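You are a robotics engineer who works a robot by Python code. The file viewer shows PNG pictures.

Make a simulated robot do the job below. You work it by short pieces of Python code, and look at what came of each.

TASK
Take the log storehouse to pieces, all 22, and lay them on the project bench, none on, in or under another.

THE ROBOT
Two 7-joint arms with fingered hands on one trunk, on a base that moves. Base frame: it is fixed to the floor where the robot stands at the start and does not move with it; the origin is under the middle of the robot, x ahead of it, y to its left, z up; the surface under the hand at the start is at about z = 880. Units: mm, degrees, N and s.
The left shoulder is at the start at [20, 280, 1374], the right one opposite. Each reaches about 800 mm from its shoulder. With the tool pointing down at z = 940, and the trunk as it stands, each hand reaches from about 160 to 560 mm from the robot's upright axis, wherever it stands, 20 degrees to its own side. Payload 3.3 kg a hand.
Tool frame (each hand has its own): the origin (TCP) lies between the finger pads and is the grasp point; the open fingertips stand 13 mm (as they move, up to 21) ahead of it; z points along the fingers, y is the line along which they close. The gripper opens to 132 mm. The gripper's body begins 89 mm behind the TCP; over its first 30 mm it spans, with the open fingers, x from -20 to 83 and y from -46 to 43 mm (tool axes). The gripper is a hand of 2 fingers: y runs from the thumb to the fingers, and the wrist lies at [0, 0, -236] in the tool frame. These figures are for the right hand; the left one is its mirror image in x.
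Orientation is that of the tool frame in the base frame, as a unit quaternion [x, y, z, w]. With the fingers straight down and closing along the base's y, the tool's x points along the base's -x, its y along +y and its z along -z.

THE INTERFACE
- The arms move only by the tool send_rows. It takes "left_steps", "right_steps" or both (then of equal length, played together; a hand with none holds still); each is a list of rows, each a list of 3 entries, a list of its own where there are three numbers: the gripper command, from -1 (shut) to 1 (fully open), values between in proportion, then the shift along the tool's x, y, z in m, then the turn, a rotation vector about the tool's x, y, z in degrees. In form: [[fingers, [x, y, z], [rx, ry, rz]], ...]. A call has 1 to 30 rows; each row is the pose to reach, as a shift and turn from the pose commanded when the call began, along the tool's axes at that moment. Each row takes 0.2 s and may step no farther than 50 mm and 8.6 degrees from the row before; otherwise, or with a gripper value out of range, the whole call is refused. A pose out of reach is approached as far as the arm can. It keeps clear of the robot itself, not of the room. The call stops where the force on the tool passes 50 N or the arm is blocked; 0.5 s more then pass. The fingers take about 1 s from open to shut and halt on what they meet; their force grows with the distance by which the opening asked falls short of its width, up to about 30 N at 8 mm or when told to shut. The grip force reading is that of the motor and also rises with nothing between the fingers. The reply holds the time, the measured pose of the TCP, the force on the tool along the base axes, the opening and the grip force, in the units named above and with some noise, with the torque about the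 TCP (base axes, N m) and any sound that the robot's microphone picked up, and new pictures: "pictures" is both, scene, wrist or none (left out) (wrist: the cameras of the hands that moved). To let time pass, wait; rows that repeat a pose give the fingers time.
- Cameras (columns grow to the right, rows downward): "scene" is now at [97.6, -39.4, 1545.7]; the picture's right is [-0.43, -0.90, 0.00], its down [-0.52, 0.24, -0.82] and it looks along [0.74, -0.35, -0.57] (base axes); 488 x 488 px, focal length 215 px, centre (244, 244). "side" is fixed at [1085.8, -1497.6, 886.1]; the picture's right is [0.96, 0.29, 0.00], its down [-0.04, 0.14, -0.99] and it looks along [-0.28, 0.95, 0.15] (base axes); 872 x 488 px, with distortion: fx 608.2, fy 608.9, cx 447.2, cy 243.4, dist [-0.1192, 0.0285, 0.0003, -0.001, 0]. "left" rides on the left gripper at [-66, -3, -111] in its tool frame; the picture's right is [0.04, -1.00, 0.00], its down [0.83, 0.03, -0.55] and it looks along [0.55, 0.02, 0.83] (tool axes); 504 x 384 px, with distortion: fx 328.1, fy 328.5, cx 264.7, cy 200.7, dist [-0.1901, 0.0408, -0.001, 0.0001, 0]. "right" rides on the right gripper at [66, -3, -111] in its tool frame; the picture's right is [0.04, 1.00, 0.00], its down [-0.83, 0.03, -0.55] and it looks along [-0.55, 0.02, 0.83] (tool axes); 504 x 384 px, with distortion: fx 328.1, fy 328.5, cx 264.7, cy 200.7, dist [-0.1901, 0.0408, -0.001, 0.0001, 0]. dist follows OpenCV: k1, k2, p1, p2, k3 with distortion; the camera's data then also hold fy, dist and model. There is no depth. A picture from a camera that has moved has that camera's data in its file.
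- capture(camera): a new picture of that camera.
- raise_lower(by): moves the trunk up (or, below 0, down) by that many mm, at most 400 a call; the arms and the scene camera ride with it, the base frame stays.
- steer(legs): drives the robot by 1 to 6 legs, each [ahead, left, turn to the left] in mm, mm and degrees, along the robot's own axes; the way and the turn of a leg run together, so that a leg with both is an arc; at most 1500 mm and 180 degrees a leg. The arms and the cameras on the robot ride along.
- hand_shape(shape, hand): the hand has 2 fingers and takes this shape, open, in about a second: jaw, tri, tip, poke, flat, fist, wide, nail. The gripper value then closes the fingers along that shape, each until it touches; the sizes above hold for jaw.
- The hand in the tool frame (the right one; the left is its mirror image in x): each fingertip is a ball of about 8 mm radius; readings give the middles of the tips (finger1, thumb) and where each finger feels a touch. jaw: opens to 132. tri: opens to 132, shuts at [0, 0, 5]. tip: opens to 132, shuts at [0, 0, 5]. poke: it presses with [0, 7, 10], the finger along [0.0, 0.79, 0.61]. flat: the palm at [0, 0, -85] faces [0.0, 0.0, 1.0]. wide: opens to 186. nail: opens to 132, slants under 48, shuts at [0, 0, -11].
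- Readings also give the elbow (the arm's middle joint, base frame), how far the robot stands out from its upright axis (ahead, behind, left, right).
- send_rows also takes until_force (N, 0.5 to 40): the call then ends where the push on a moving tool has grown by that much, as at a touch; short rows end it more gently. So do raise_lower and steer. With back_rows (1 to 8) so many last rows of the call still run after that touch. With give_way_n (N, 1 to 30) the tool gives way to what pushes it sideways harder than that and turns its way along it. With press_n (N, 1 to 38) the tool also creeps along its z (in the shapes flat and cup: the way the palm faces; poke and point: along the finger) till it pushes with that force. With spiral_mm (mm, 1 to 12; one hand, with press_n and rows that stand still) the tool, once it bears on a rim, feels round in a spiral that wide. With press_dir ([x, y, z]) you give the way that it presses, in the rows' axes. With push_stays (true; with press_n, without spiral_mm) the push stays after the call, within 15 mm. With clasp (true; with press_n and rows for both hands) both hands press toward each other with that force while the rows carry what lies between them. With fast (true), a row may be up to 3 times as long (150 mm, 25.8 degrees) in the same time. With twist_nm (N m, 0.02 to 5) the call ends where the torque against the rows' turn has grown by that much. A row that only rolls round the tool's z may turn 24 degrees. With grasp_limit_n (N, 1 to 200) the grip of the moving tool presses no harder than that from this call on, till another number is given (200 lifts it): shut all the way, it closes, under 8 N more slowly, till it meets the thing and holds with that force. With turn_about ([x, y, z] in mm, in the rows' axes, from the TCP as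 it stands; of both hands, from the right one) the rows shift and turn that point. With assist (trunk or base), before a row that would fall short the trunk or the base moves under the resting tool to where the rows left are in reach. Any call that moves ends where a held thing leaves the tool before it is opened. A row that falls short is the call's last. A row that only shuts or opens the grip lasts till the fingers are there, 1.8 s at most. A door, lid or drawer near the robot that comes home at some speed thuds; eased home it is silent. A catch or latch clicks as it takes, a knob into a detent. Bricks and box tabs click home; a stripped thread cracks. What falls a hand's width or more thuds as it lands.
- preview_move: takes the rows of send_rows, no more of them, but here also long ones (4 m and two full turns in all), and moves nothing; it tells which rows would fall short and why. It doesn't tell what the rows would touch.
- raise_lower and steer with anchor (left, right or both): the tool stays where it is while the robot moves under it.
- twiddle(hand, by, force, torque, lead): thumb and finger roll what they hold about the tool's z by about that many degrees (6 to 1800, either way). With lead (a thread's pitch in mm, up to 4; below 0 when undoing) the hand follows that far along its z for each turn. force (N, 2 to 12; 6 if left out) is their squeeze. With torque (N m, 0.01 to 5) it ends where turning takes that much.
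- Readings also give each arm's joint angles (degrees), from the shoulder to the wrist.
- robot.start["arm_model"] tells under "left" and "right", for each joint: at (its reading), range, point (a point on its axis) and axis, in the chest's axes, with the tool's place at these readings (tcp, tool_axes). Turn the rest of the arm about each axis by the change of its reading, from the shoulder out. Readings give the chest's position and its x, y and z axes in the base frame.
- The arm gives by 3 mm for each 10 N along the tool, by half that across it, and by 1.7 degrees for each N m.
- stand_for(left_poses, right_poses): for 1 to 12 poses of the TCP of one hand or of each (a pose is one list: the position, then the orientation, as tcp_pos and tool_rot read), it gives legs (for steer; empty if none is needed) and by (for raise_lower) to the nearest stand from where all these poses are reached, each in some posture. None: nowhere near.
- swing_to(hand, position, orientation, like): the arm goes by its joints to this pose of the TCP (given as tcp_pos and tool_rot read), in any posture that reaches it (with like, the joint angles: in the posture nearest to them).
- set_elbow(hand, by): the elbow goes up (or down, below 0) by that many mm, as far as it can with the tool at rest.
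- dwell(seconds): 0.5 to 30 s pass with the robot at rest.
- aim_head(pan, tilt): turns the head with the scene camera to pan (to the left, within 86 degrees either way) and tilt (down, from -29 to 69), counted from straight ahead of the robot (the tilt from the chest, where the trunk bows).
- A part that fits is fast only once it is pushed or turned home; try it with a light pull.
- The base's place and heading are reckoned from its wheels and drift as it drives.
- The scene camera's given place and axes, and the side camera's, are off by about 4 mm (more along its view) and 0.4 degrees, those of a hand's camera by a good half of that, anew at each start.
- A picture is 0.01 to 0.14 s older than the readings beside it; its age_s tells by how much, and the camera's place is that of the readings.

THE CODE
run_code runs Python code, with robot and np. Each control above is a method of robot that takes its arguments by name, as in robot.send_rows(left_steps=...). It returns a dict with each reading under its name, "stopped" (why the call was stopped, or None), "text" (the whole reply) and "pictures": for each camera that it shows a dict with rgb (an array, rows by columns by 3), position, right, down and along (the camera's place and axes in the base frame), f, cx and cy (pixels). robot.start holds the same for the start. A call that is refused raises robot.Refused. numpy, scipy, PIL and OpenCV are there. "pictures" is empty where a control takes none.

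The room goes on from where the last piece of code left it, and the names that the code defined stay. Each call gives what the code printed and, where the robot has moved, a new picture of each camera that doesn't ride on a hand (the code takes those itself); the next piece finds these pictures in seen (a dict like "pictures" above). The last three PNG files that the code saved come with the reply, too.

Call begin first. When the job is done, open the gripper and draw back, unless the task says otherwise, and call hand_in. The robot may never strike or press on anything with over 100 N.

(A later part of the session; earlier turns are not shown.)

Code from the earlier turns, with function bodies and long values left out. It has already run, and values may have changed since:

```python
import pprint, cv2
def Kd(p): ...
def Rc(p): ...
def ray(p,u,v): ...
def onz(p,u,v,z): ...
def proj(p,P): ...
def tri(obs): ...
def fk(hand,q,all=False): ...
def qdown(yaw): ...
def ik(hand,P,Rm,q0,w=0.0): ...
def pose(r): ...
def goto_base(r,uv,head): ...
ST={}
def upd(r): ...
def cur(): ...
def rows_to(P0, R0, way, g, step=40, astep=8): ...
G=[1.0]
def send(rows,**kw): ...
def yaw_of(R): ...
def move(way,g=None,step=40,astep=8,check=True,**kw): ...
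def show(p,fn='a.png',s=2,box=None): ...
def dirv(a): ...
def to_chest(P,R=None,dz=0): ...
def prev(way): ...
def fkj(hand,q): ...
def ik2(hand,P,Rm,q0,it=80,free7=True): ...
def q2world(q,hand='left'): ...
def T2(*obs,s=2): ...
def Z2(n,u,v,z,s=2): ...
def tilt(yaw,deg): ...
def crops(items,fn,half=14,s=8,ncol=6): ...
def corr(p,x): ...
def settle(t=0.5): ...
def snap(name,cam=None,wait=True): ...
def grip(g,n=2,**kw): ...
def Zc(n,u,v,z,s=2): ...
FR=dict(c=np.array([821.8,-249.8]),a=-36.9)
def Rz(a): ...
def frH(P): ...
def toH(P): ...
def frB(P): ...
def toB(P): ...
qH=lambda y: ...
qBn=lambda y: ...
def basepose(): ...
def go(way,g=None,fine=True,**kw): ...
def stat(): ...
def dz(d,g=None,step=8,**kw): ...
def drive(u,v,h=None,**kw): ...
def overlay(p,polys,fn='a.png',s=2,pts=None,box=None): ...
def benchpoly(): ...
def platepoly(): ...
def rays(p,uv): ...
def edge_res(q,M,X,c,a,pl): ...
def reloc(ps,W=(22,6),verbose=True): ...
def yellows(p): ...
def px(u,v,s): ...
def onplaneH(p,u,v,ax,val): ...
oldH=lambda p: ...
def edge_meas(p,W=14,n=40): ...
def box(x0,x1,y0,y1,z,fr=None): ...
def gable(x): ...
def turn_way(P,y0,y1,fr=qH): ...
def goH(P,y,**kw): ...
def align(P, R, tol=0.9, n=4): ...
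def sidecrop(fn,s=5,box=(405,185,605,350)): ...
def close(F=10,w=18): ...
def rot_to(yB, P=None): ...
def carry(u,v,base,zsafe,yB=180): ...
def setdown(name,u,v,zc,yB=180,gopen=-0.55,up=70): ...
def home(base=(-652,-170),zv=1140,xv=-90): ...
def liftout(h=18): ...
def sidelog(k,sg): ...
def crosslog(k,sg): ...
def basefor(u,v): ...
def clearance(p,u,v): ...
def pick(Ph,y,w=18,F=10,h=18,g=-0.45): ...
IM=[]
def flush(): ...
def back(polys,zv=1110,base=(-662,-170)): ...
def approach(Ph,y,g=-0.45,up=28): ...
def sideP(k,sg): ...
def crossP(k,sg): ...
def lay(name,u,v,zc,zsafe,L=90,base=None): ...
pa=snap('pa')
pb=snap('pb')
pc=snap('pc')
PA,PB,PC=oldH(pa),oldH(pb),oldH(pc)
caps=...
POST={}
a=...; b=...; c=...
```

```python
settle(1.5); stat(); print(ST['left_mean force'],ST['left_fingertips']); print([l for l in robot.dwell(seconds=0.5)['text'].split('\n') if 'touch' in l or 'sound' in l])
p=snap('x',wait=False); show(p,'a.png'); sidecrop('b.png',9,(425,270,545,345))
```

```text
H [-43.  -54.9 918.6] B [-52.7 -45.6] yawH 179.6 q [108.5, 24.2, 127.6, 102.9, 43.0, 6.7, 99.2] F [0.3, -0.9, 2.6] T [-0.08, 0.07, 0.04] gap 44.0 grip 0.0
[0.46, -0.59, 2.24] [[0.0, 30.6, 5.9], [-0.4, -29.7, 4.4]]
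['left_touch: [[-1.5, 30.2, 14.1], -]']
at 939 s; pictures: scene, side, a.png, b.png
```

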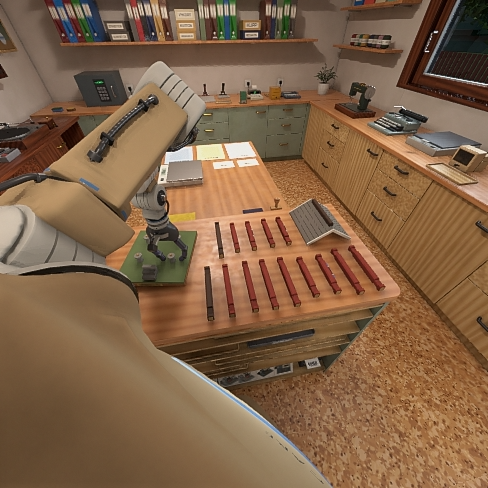

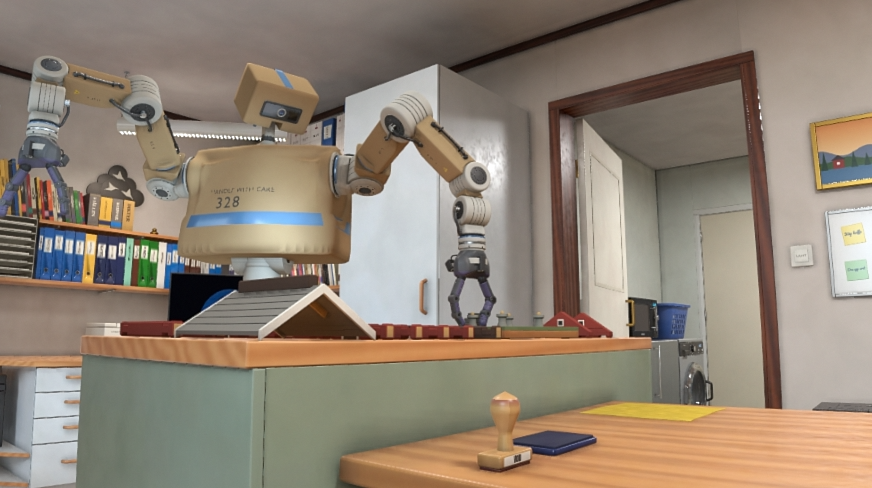

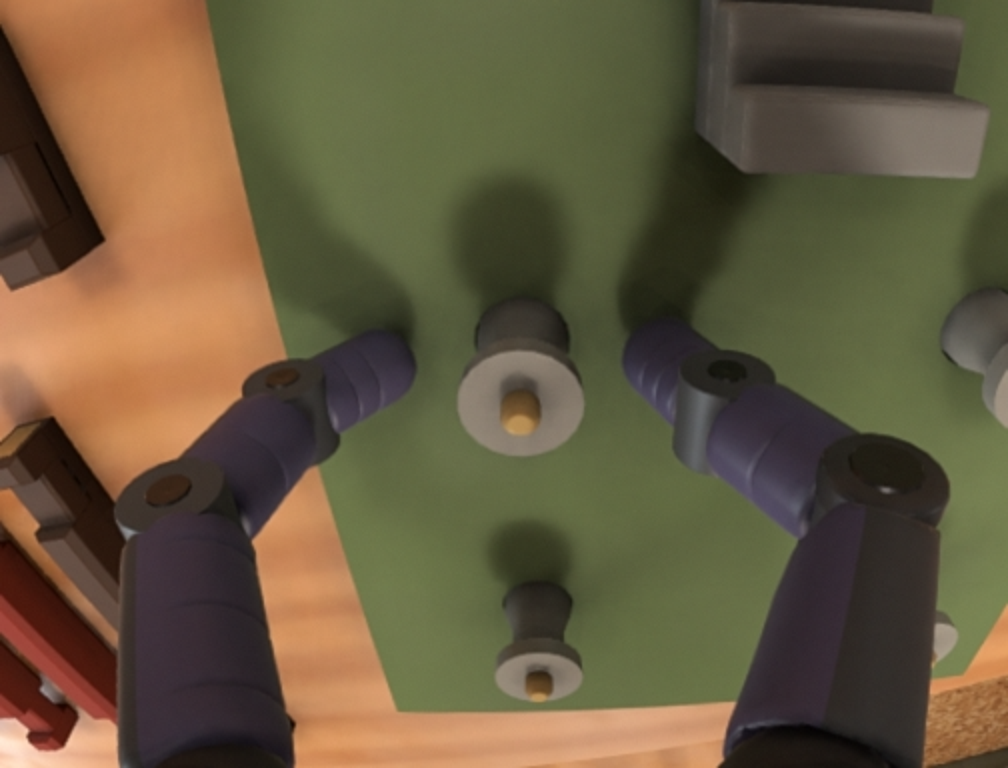

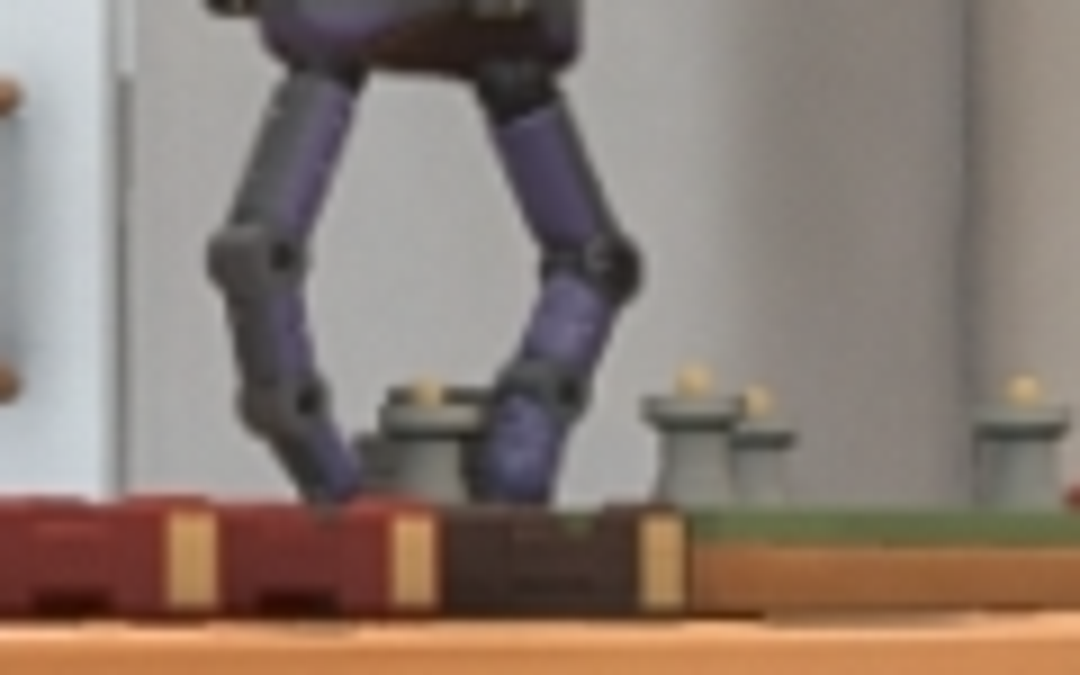

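```python
r=dz(3); settle(); stat(); zg=cur()[0][2]
a=snap('x',wait=False)['rgb']; close(7,17)
b=snap('x',wait=False)['rgb']
r=dz(30,step=1.5,until_force=3); settle(1); stat(); print(ST['left_mean force'])
c=snap('x',wait=False)['rgb']; IM[:]=[a,b,c]; flush(); sidecrop('b.png',9,(425,270,545,345))
```

```text
H [-43.2 -58.  922.7] B [-53.6 -48.6] yawH 179.6 q [109.0, 23.8, 127.2, 103.2, 43.0, 7.1, 99.3] F [0.1, 0.2, -0.2] T [0.0, 0.01, 0.02] gap 43.8 grip 0.1
H [-43.3 -58.  922.7] B [-53.6 -48.5] yawH 179.6 q [109.0, 23.8, 127.2, 103.2, 43.0, 7.1, 99.3] F [0.4, 1.0, -0.5] T [-0.02, -0.01, 0.04] gap 16.1 grip 6.5
[[-0.2, 13.8, 3.9], [-0.5, -14.9, 3.6]] mean F [0.34, 0.19, -0.21]
H [-42.8 -58.1 950.1] B [-53.2 -48.7] yawH 179.6 q [113.4, 21.8, 123.4, 105.9, 44.4, 9.9, 98.3] F [-0.6, 0.3, -0.4] T [0.0, 0.02, 0.01] gap 16.0 grip 6.9
[-0.23, -0.13, 0.02]
at 950 s; pictures: scene, side, a.png, b.png
```

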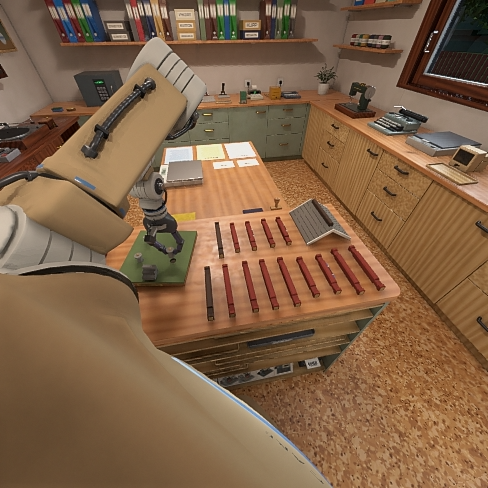

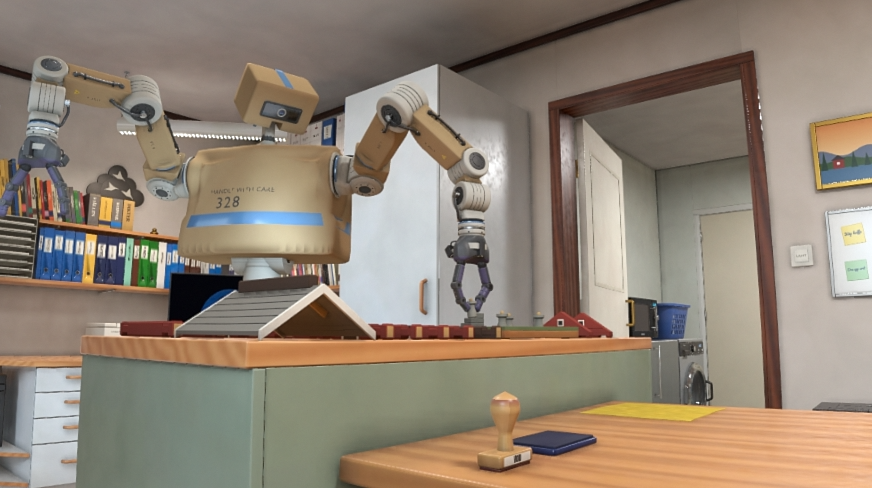

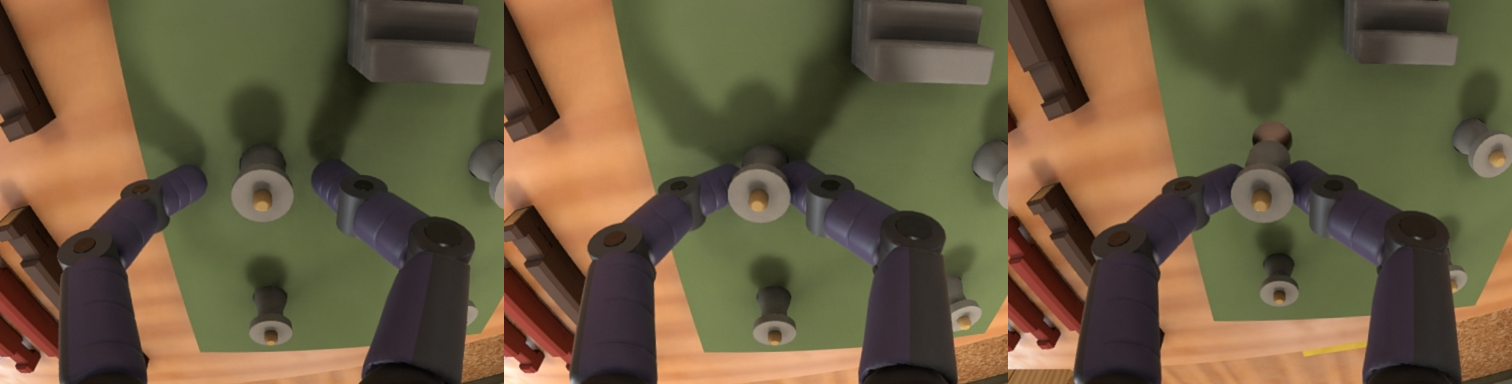

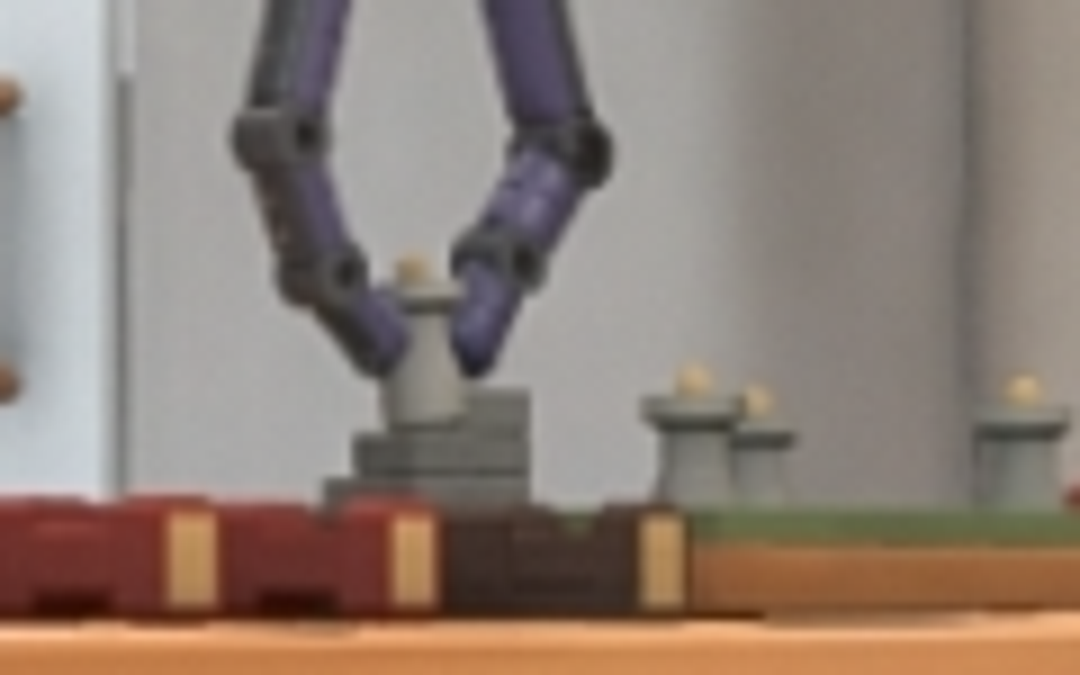

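```python
def laysmall(name,u,v,zc,gopen=-0.35,zsafe=1000,base=None):
    carry(u,v,base or (-836,v-60),zsafe)
    if ST['left_finger_gap']<11: raise RuntimeError('lost it')
    go([(frB([u,v,cur()[0][2]]),qBn(180)),(frB([u,v,965]),qBn(180))],fine=False)
    p=snap('x'); IM.append(overlay(p,[benchpoly(),platepoly()],None,1)); flush()
    setdown(name,u,v,zc,gopen=gopen,up=60)
    go([(frB([u-30,v,1010]),qBn(180))],fine=False)
    IM.append(snap('x')['rgb']); flush()
laysmall('postFR',-230,-60,906)
def postpoly(x,y): return [frH([x+12*np.cos(t),y+12*np.sin(t),927]) for t in np.linspace(0,2*np.pi,9)]
back(lambda:[postpoly(-44.7,54.5),postpoly(44.7,54.5),postpoly(44.7,-54.5)],base=(-660,-170),zv=1070)
```

```text
base [-840.2 -116.7  -55. ] gap 16.0
STOPPED: stopped in row 11 (left hand): the force on the tool changed by as much as was asked; the commanded pose now lies on the row's line, as far along as the tool got
H [-215.2 -104.   904.2] B [-231.2  -60.7] yawH -168.5 q [104.3, 16.7, 132.6, 97.3, 42.4, 7.4, 123.2] F [0.0, -0.2, 0.2] T [0.02, 0.01, -0.02] gap 16.0 grip 6.4
contact z 904.2 expected 906.0 [0.46, 0.15, 0.42]
reloc shift [ 0.3 -1.2] da -0.24 n [38 27 40 40] edge res [ 0.4 -0.7  0.3 -0.3] mad 0.32
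base [-656.9 -174.2  -55.1]
at 978 s; pictures: scene, side, a.png
```

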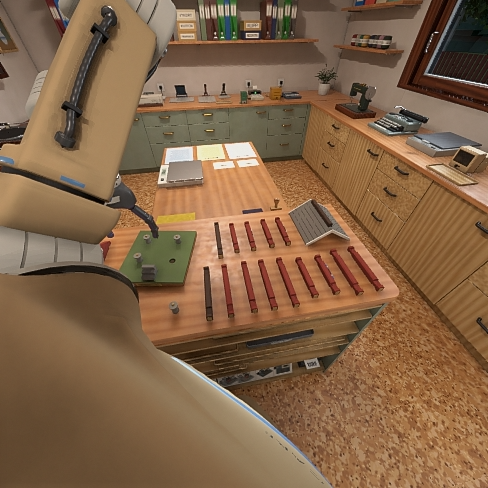

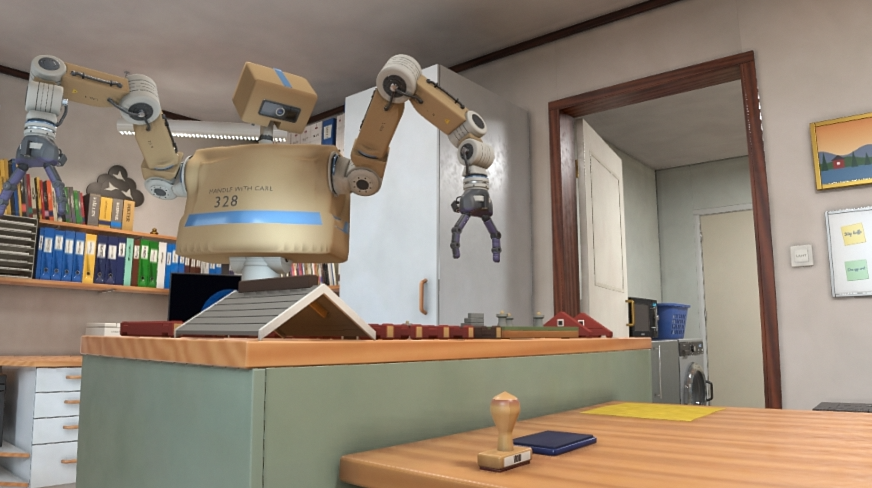

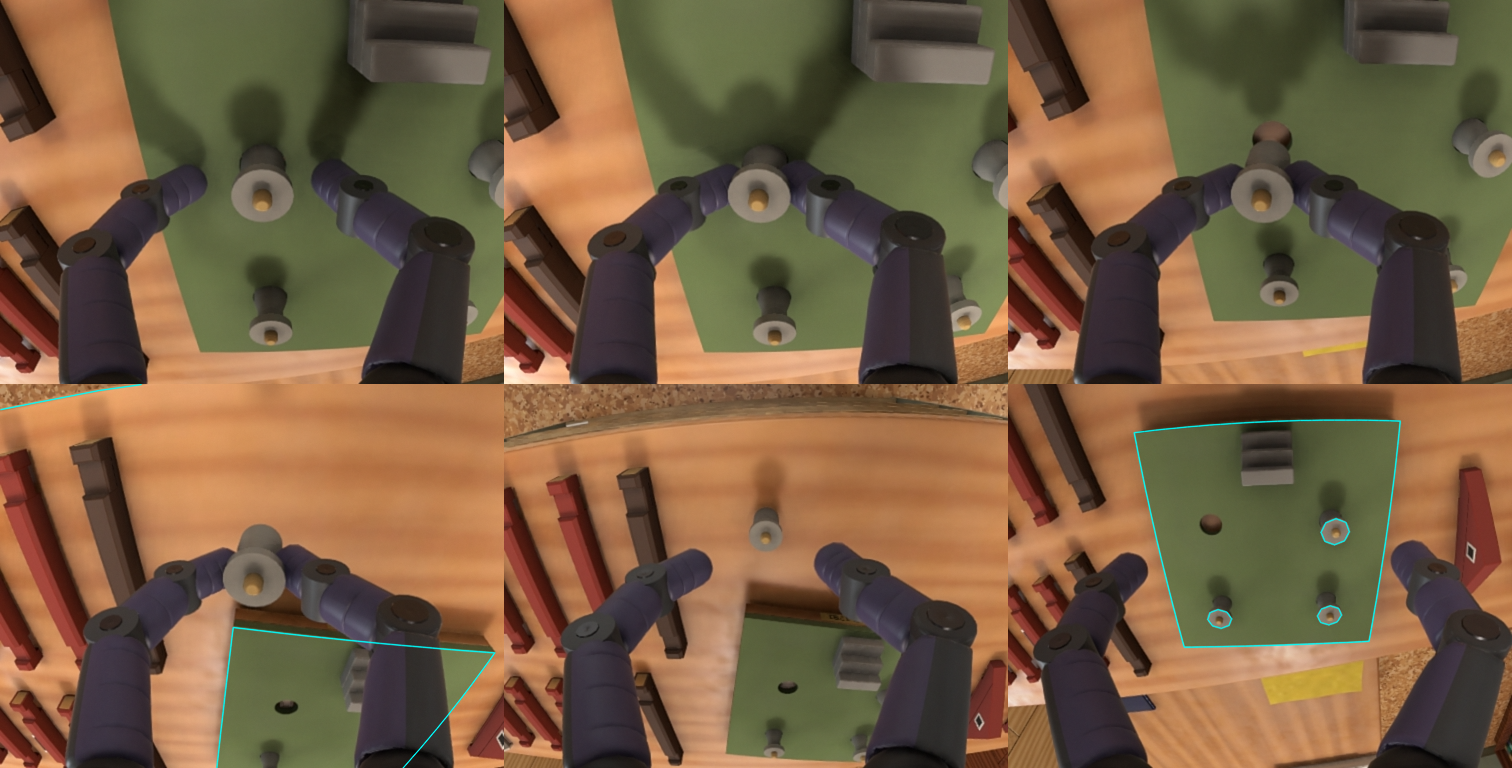

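```python
def pickpost(x,y):
    goH([x,y,1000],180,fine=False,g=-0.35)
    approach([x,y,922.5],180,g=-0.35,up=32); zg=cur()[0][2]
    a=snap('x',wait=False)['rgb']; close(7,17)
    assert 12<ST['left_finger_gap']<22
    r=dz(15,step=1.5,until_force=3); assert not r['stopped']
    dz(15,step=5); settle(1); print('gap',ST['left_finger_gap'],ST['left_mean force'])
    b=snap('x',wait=False)['rgb']; c=snap('side','side',False)['rgb'][260:356,445:571]
    IM[:]=[a,b,cv2.resize(c,(504,384),interpolation=cv2.INTER_CUBIC)]; flush()
    return zg-18.3
zc=pickpost(45,-55)
laysmall('postBR',-230,15,zc)
back(lambda:[postpoly(-44.7,54.5),postpoly(44.7,54.5)],base=(-660,-140),zv=1070)
```

```text
align err [1.3 0.5 0.1]
H [ 44.5 -55.2 922.2] B [ 33.  -62.8] yawH -179.8 q [105.3, 33.7, 132.6, 74.2, 42.7, 23.9, 110.2] F [-1.4, -1.5, 0.0] T [-0.05, 0.01, -0.01] gap 15.3 grip 7.7
[[-0.1, 13.6, 4.4], [-0.8, -15.0, 3.8]] mean F [-1.3, -1.55, -0.11]
gap 14.9 [-0.01, -0.27, 0.02]
base [-833.8  -46.   -55.3] gap 14.9
STOPPED: stopped in row 10 (left hand): the force on the tool changed by as much as was asked; the commanded pose now lies on the row's line, as far along as the tool got
H [-229.3  -30.   905.5] B [-230.8   14.7] yawH -169.1 q [104.6, 16.6, 131.3, 98.2, 43.7, 7.4, 122.2] F [-0.1, 0.4, 0.8] T [-0.02, -0.05, -0.03] gap 14.9 grip 7.1
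contact z 905.5 expected 904.3 [0.09, 0.2, 0.37]
reloc shift [ 3.1 -1.7] da -0.23 n [40 27 40 40] edge res [-0.1  0.2 -0.3  0.3] mad 0.26
base [-661.9 -137.4  -54.8]
at 1023 s; pictures: scene, side, a.png
```

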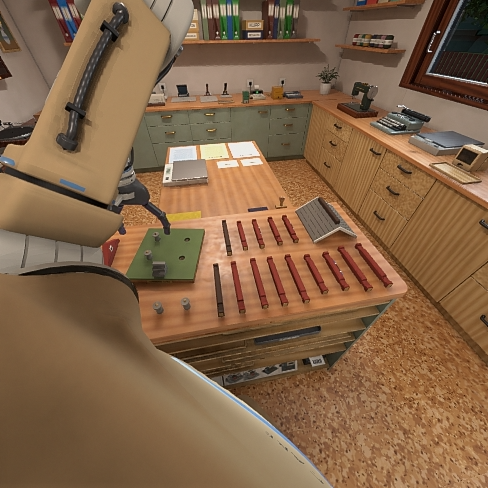

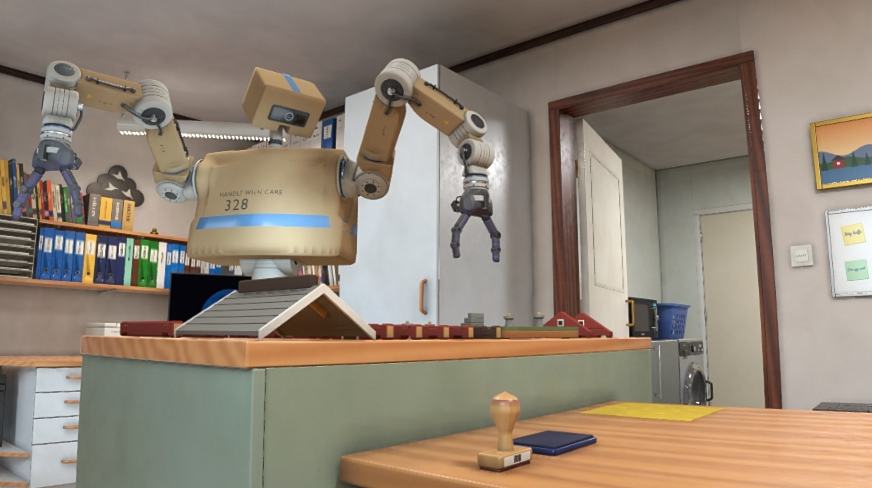

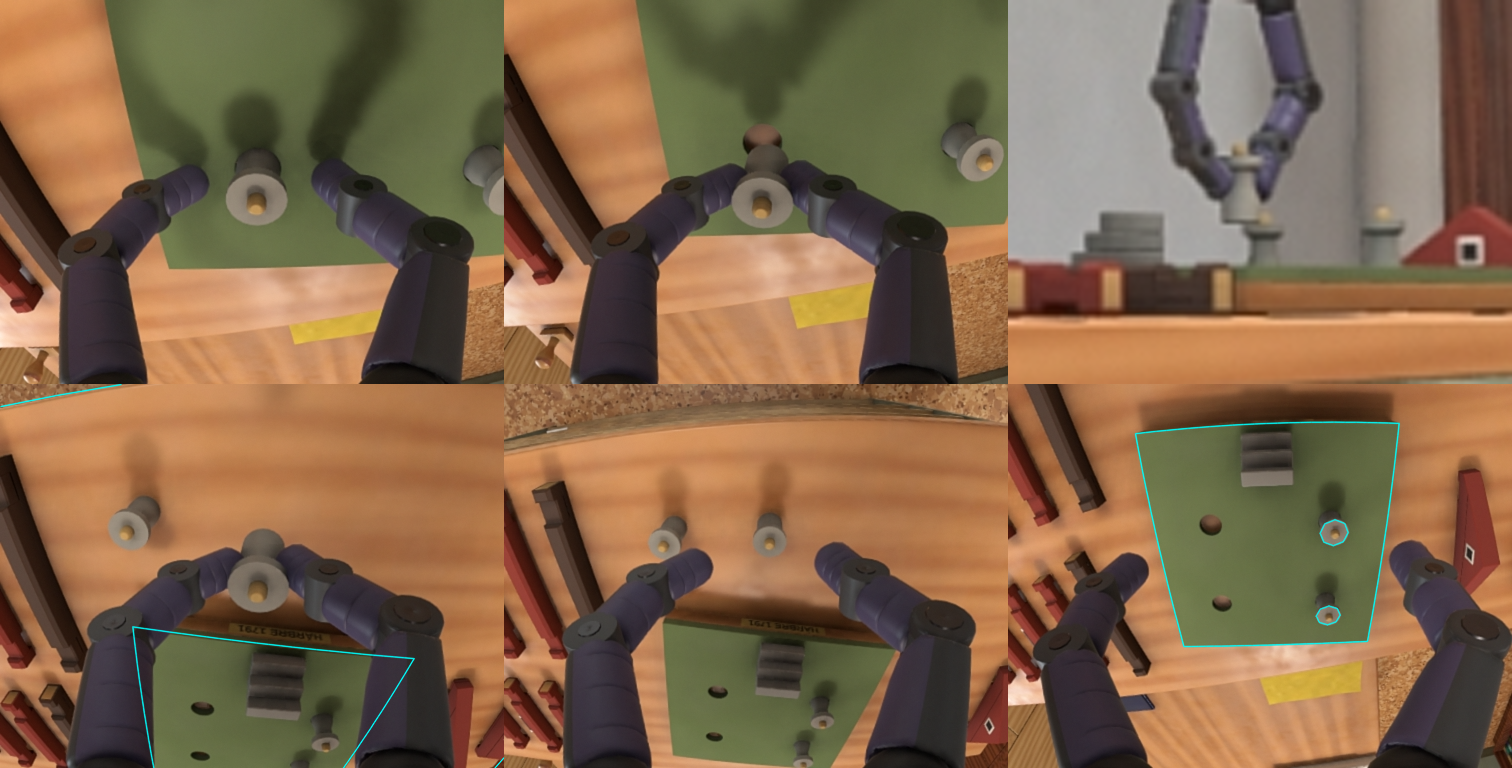

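```python
zc=pickpost(-44.5,54.7)
laysmall('postFL',-230,92,zc)
back(lambda:[postpoly(44.7,54.5)],base=(-658,-120),zv=1070)
```

```text
align err [-1.1 -0.   0.1]
H [-44.1  54.5 923. ] B [-32.8  61.9] yawH 179.9 q [110.0, 37.6, 122.4, 93.6, 44.6, 12.5, 91.9] F [-0.3, -1.8, -0.6] T [-0.02, 0.04, 0.03] gap 15.1 grip 7.1
[[0.5, 14.1, 4.1], [0.1, -14.0, 4.4]] mean F [-0.74, -0.67, 0.15]
gap 14.8 [-0.01, 0.12, 0.28]
base [-836.3   32.1  -55.3] gap 14.8
STOPPED: stopped in row 10 (left hand): the force on the tool changed by as much as was asked; the commanded pose now lies on the row's line, as far along as the tool got
H [-243.1   44.9  906.6] B [-229.9   90.9] yawH -168.9 q [105.3, 16.6, 131.6, 97.9, 43.1, 8.0, 122.5] F [1.2, 0.0, 1.6] T [-0.02, 0.01, 0.05] gap 14.7 grip 7.0
contact z 906.6 expected 904.3 [0.57, -0.24, 1.17]
reloc shift [ 1.7 -0.8] da -0.20 n [40 27 40 40] edge res [ 0.  -0.  -0.1  0.1] mad 0.11
base [-658.7 -123.8  -55.1]
at 1068 s; pictures: scene, side, a.png
```

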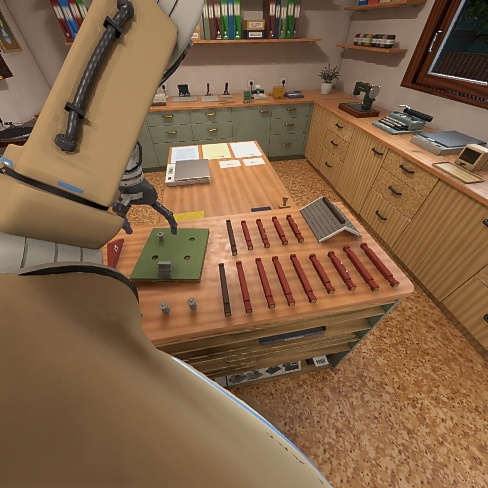

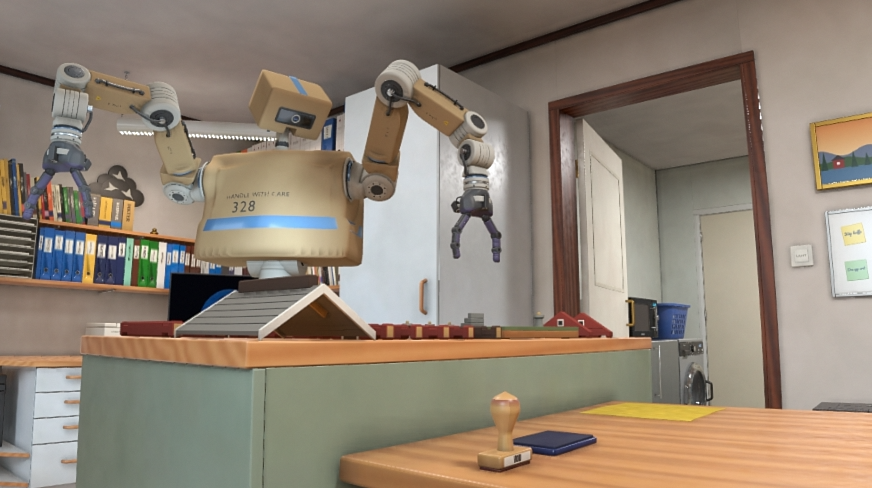

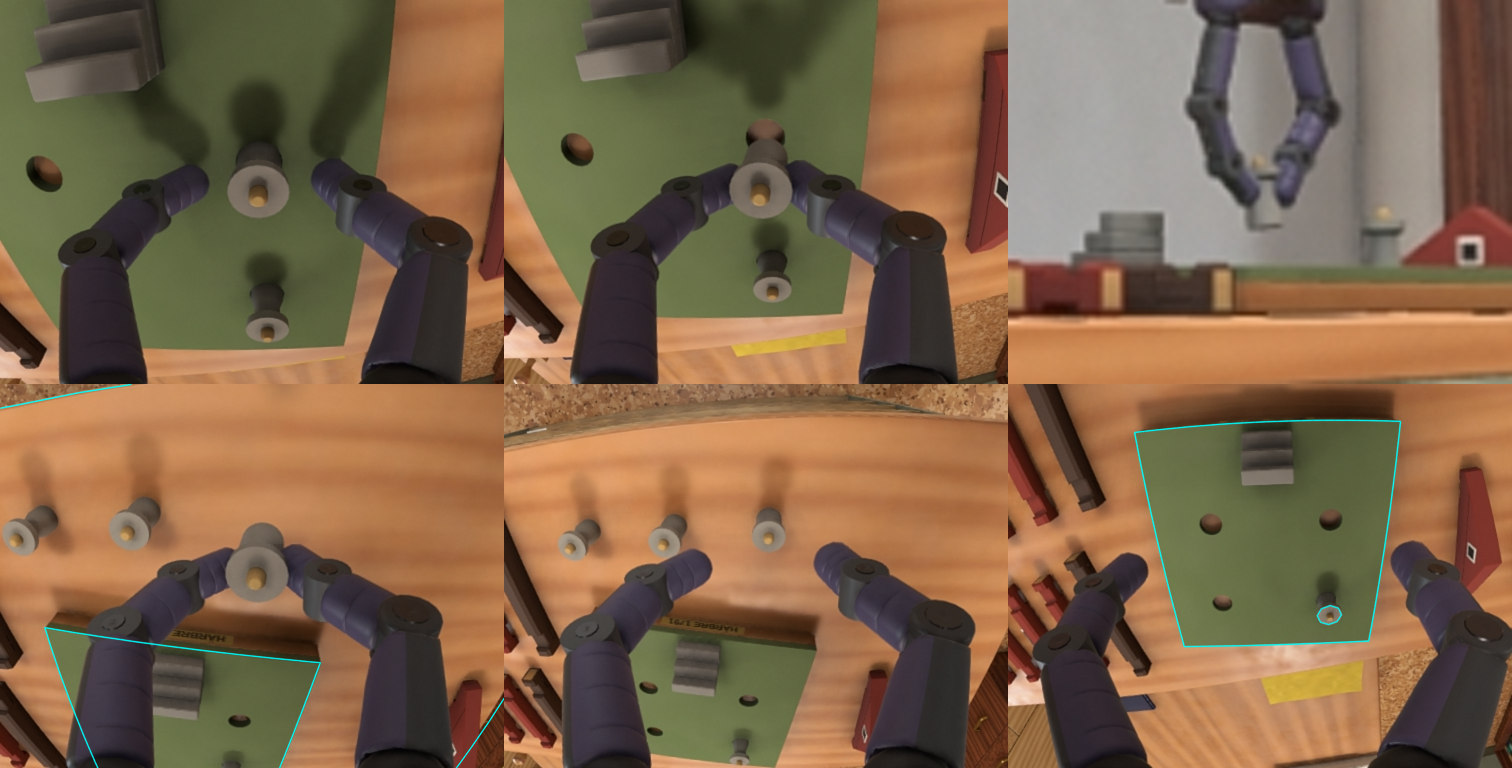

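```python
zc=pickpost(45,54.7)
laysmall('postBL',-230,169,zc+1)
back(lambda:[box(-100.5,-88.5,-20,20,933.5),box(-124,-88.5,-20,20,900)],base=(-700,-130),zv=1070)
```

```text
align err [-0.2  0.6 -1.1]
H [ 43.6  53.9 923. ] B [53.2 44.5] yawH -179.7 q [105.6, 43.2, 131.8, 66.3, 43.1, 28.8, 106.2] F [-0.2, -2.0, 1.4] T [-0.01, 0.03, 0.01] gap 15.3 grip 6.9
[[0.8, 14.4, 5.5], [-0.5, -14.0, 4.0]] mean F [-1.16, -1.24, 0.25]
gap 14.8 [-0.12, 0.03, -0.01]
base [-837.7  114.7  -55.1] gap 14.9
STOPPED: stopped in row 8 (left hand): the force on the tool changed by as much as was asked; the commanded pose now lies on the row's line, as far along as the tool got
H [-258.4  123.3  906.7] B [-229.9  170.8] yawH -168.4 q [106.1, 17.1, 132.3, 97.1, 42.0, 9.6, 122.9] F [0.7, 0.2, -0.9] T [-0.01, -0.03, 0.02] gap 15.6 grip 7.0
contact z 906.7 expected 904.1 [0.15, 0.0, -0.34]
reloc shift [-2.9 -6.3] da -0.39 n [40 26 40 40] edge res [-0.2  0.4 -0.5  0.5] mad 0.46
base [-701.4 -130.4  -54.6]
at 1112 s; pictures: scene, side, a.png
```

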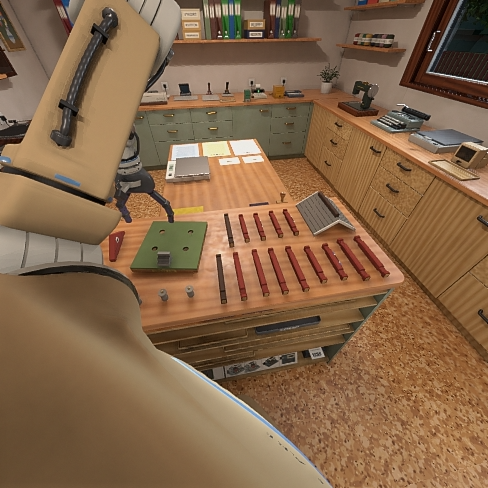

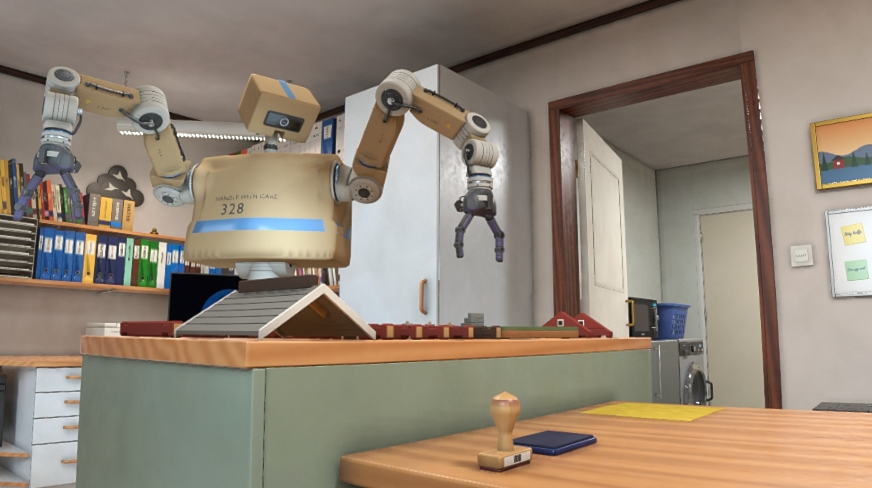

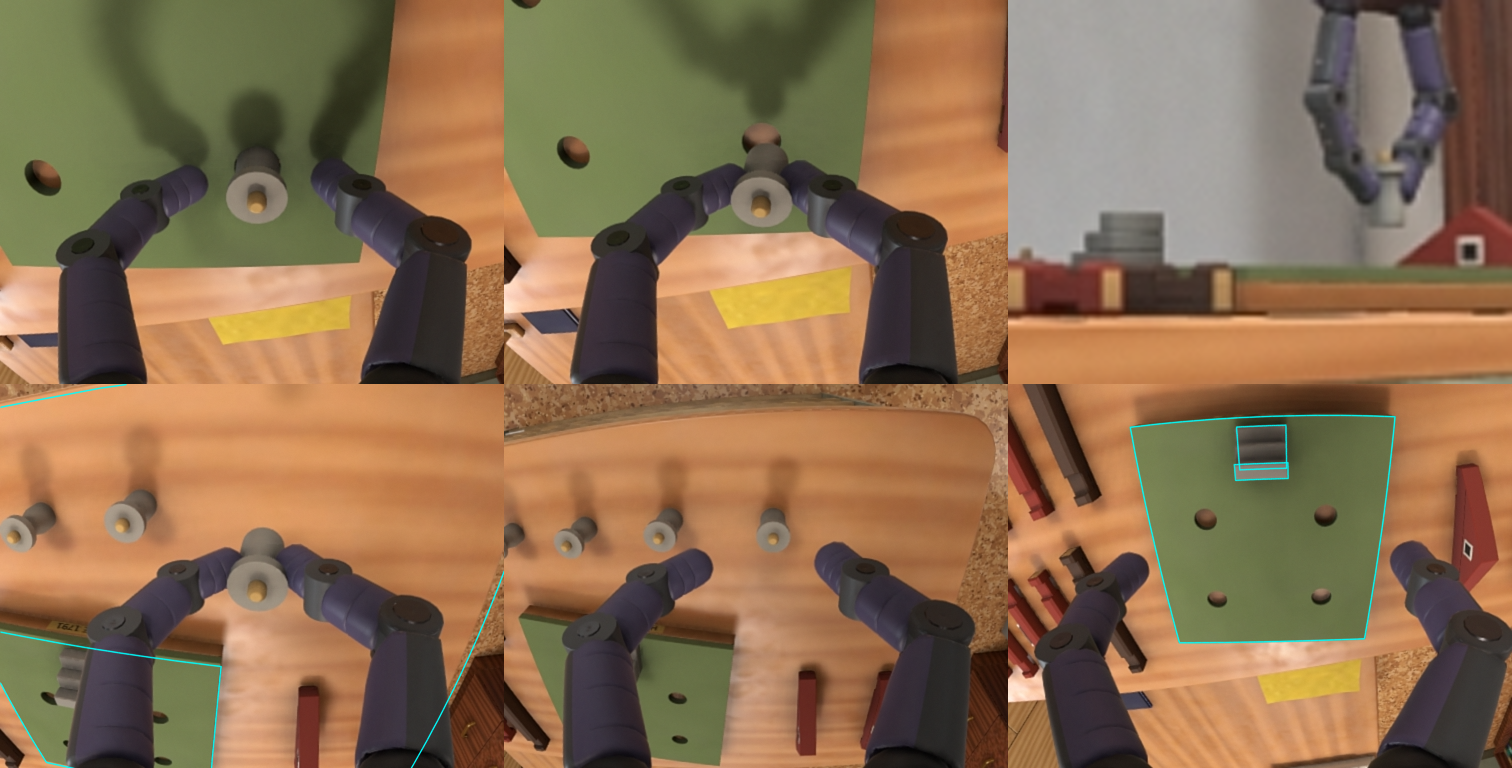

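```python
goH([-100.5,0,1000],180,fine=False,g=-0.1)
approach([-100.5,0,924],180,g=-0.1,up=36); zg=cur()[0][2]
a=snap('x',wait=False)['rgb']; close(9,40)
b=snap('x',wait=False)['rgb']
r=dz(12,step=1,until_force=2.2); settle(1.5); stat(); print(ST['left_mean force'])
c=snap('x',wait=False)['rgb']; IM[:]=[a,b,c]; flush(); sidecrop('b.png',9,(425,270,545,345))
```

```text
align err [-0.2  0.4 -0.3]
H [-100.3   -0.1  923.7] B [-98.4  19.2] yawH 180.0 q [109.1, 25.6, 123.4, 104.2, 45.7, 6.7, 96.1] F [0.8, 0.2, 0.1] T [-0.01, -0.02, 0.0] gap 36.1 grip 8.9
[[-0.1, 26.6, 5.0], [0.1, -26.4, 4.7]] mean F [-0.02, 0.18, 0.2]
STOPPED: stopped in row 3 (left hand): the force on the tool changed by as much as was asked; the commanded pose now lies on the row's line, as far along as the tool got
H [-100.5   -0.3  922.9] B [-98.7  19.1] yawH 180.0 q [109.1, 25.4, 123.5, 104.1, 45.6, 6.8, 96.4] F [0.2, 3.1, -0.2] T [0.01, -0.03, -0.01] gap 35.6 grip 8.9
[-0.4, 2.62, 0.16]
at 1128 s; pictures: scene, side, a.png, b.png
```

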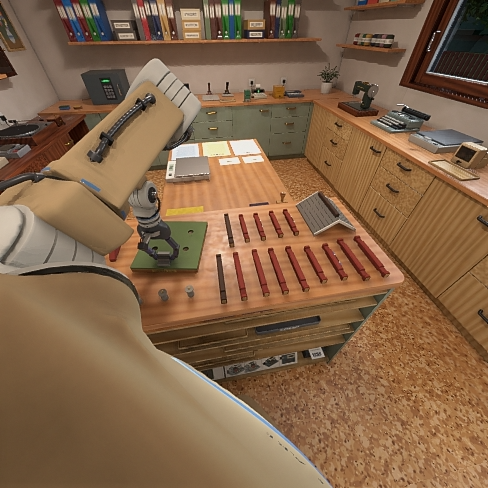

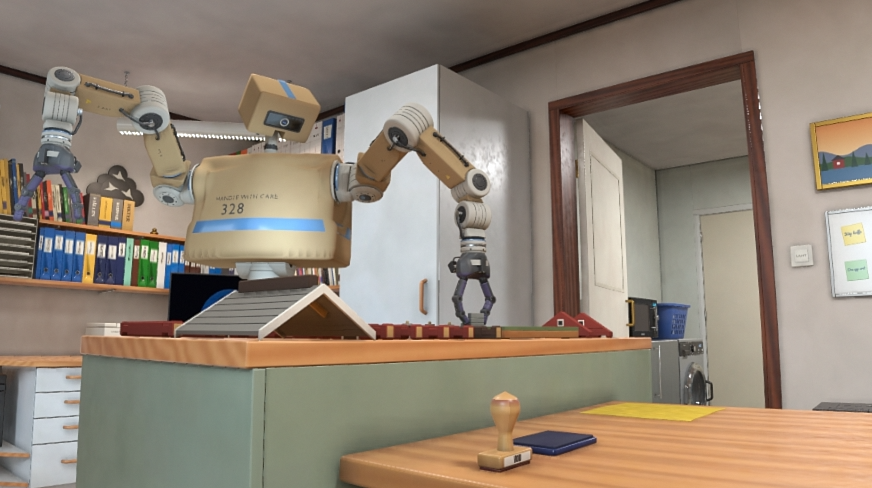

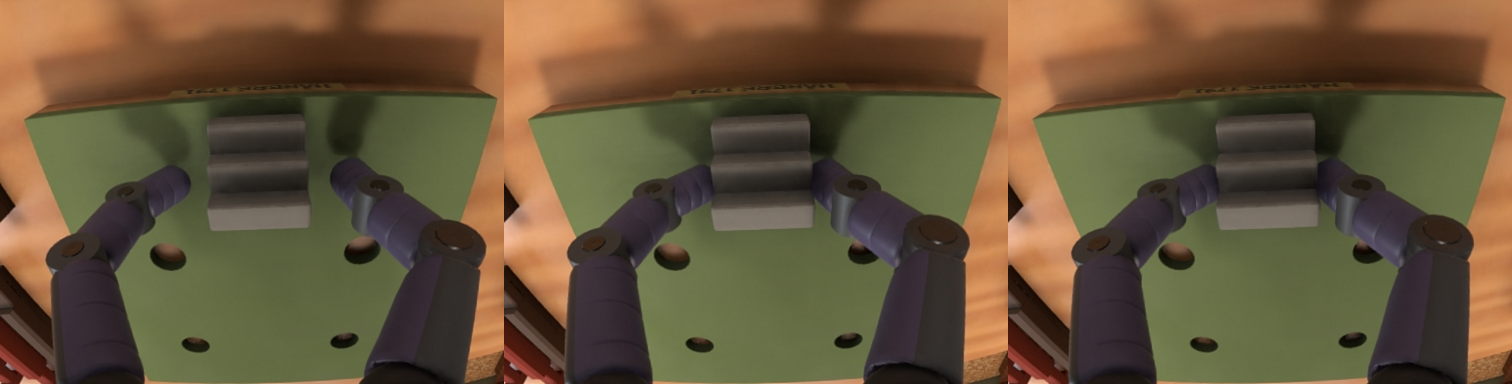

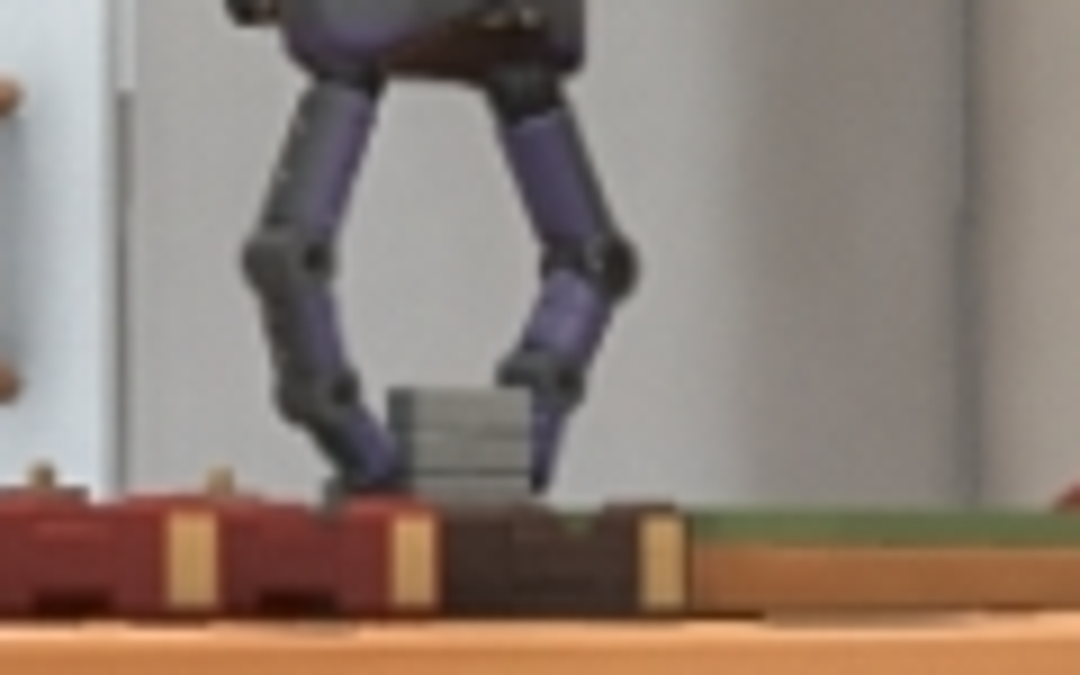

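```python
D0=snap('side','side',False)['rgb']
for i in range(3):
    r=dz(2,step=0.7,until_force=5); settle(1.5); print(toH(cur()[0]),ST['left_mean force'],ST['left_fingertips'])
    if r['stopped'] or ST['left_mean force'][2]<-4: break
c=snap('x',wait=False)['rgb']; D1=snap('side','side',False)['rgb']
show(np.hstack([a,c]),'a.png',1.5); show(np.vstack([D0[295:345,440:600],D1[295:345,440:600]]),'b.png',8)
```

```text
[-100.4    1.   925.7] [0.45, 0.12, -3.98] [[0.2, 24.8, 6.1], [0.1, -26.4, 4.7]]
[-100.3   -0.4  927.1] [0.48, 0.39, -5.35] [[0.2, 24.8, 6.1], [0.1, -26.4, 4.7]]
at 1133 s; pictures: scene, side, a.png, b.png
```

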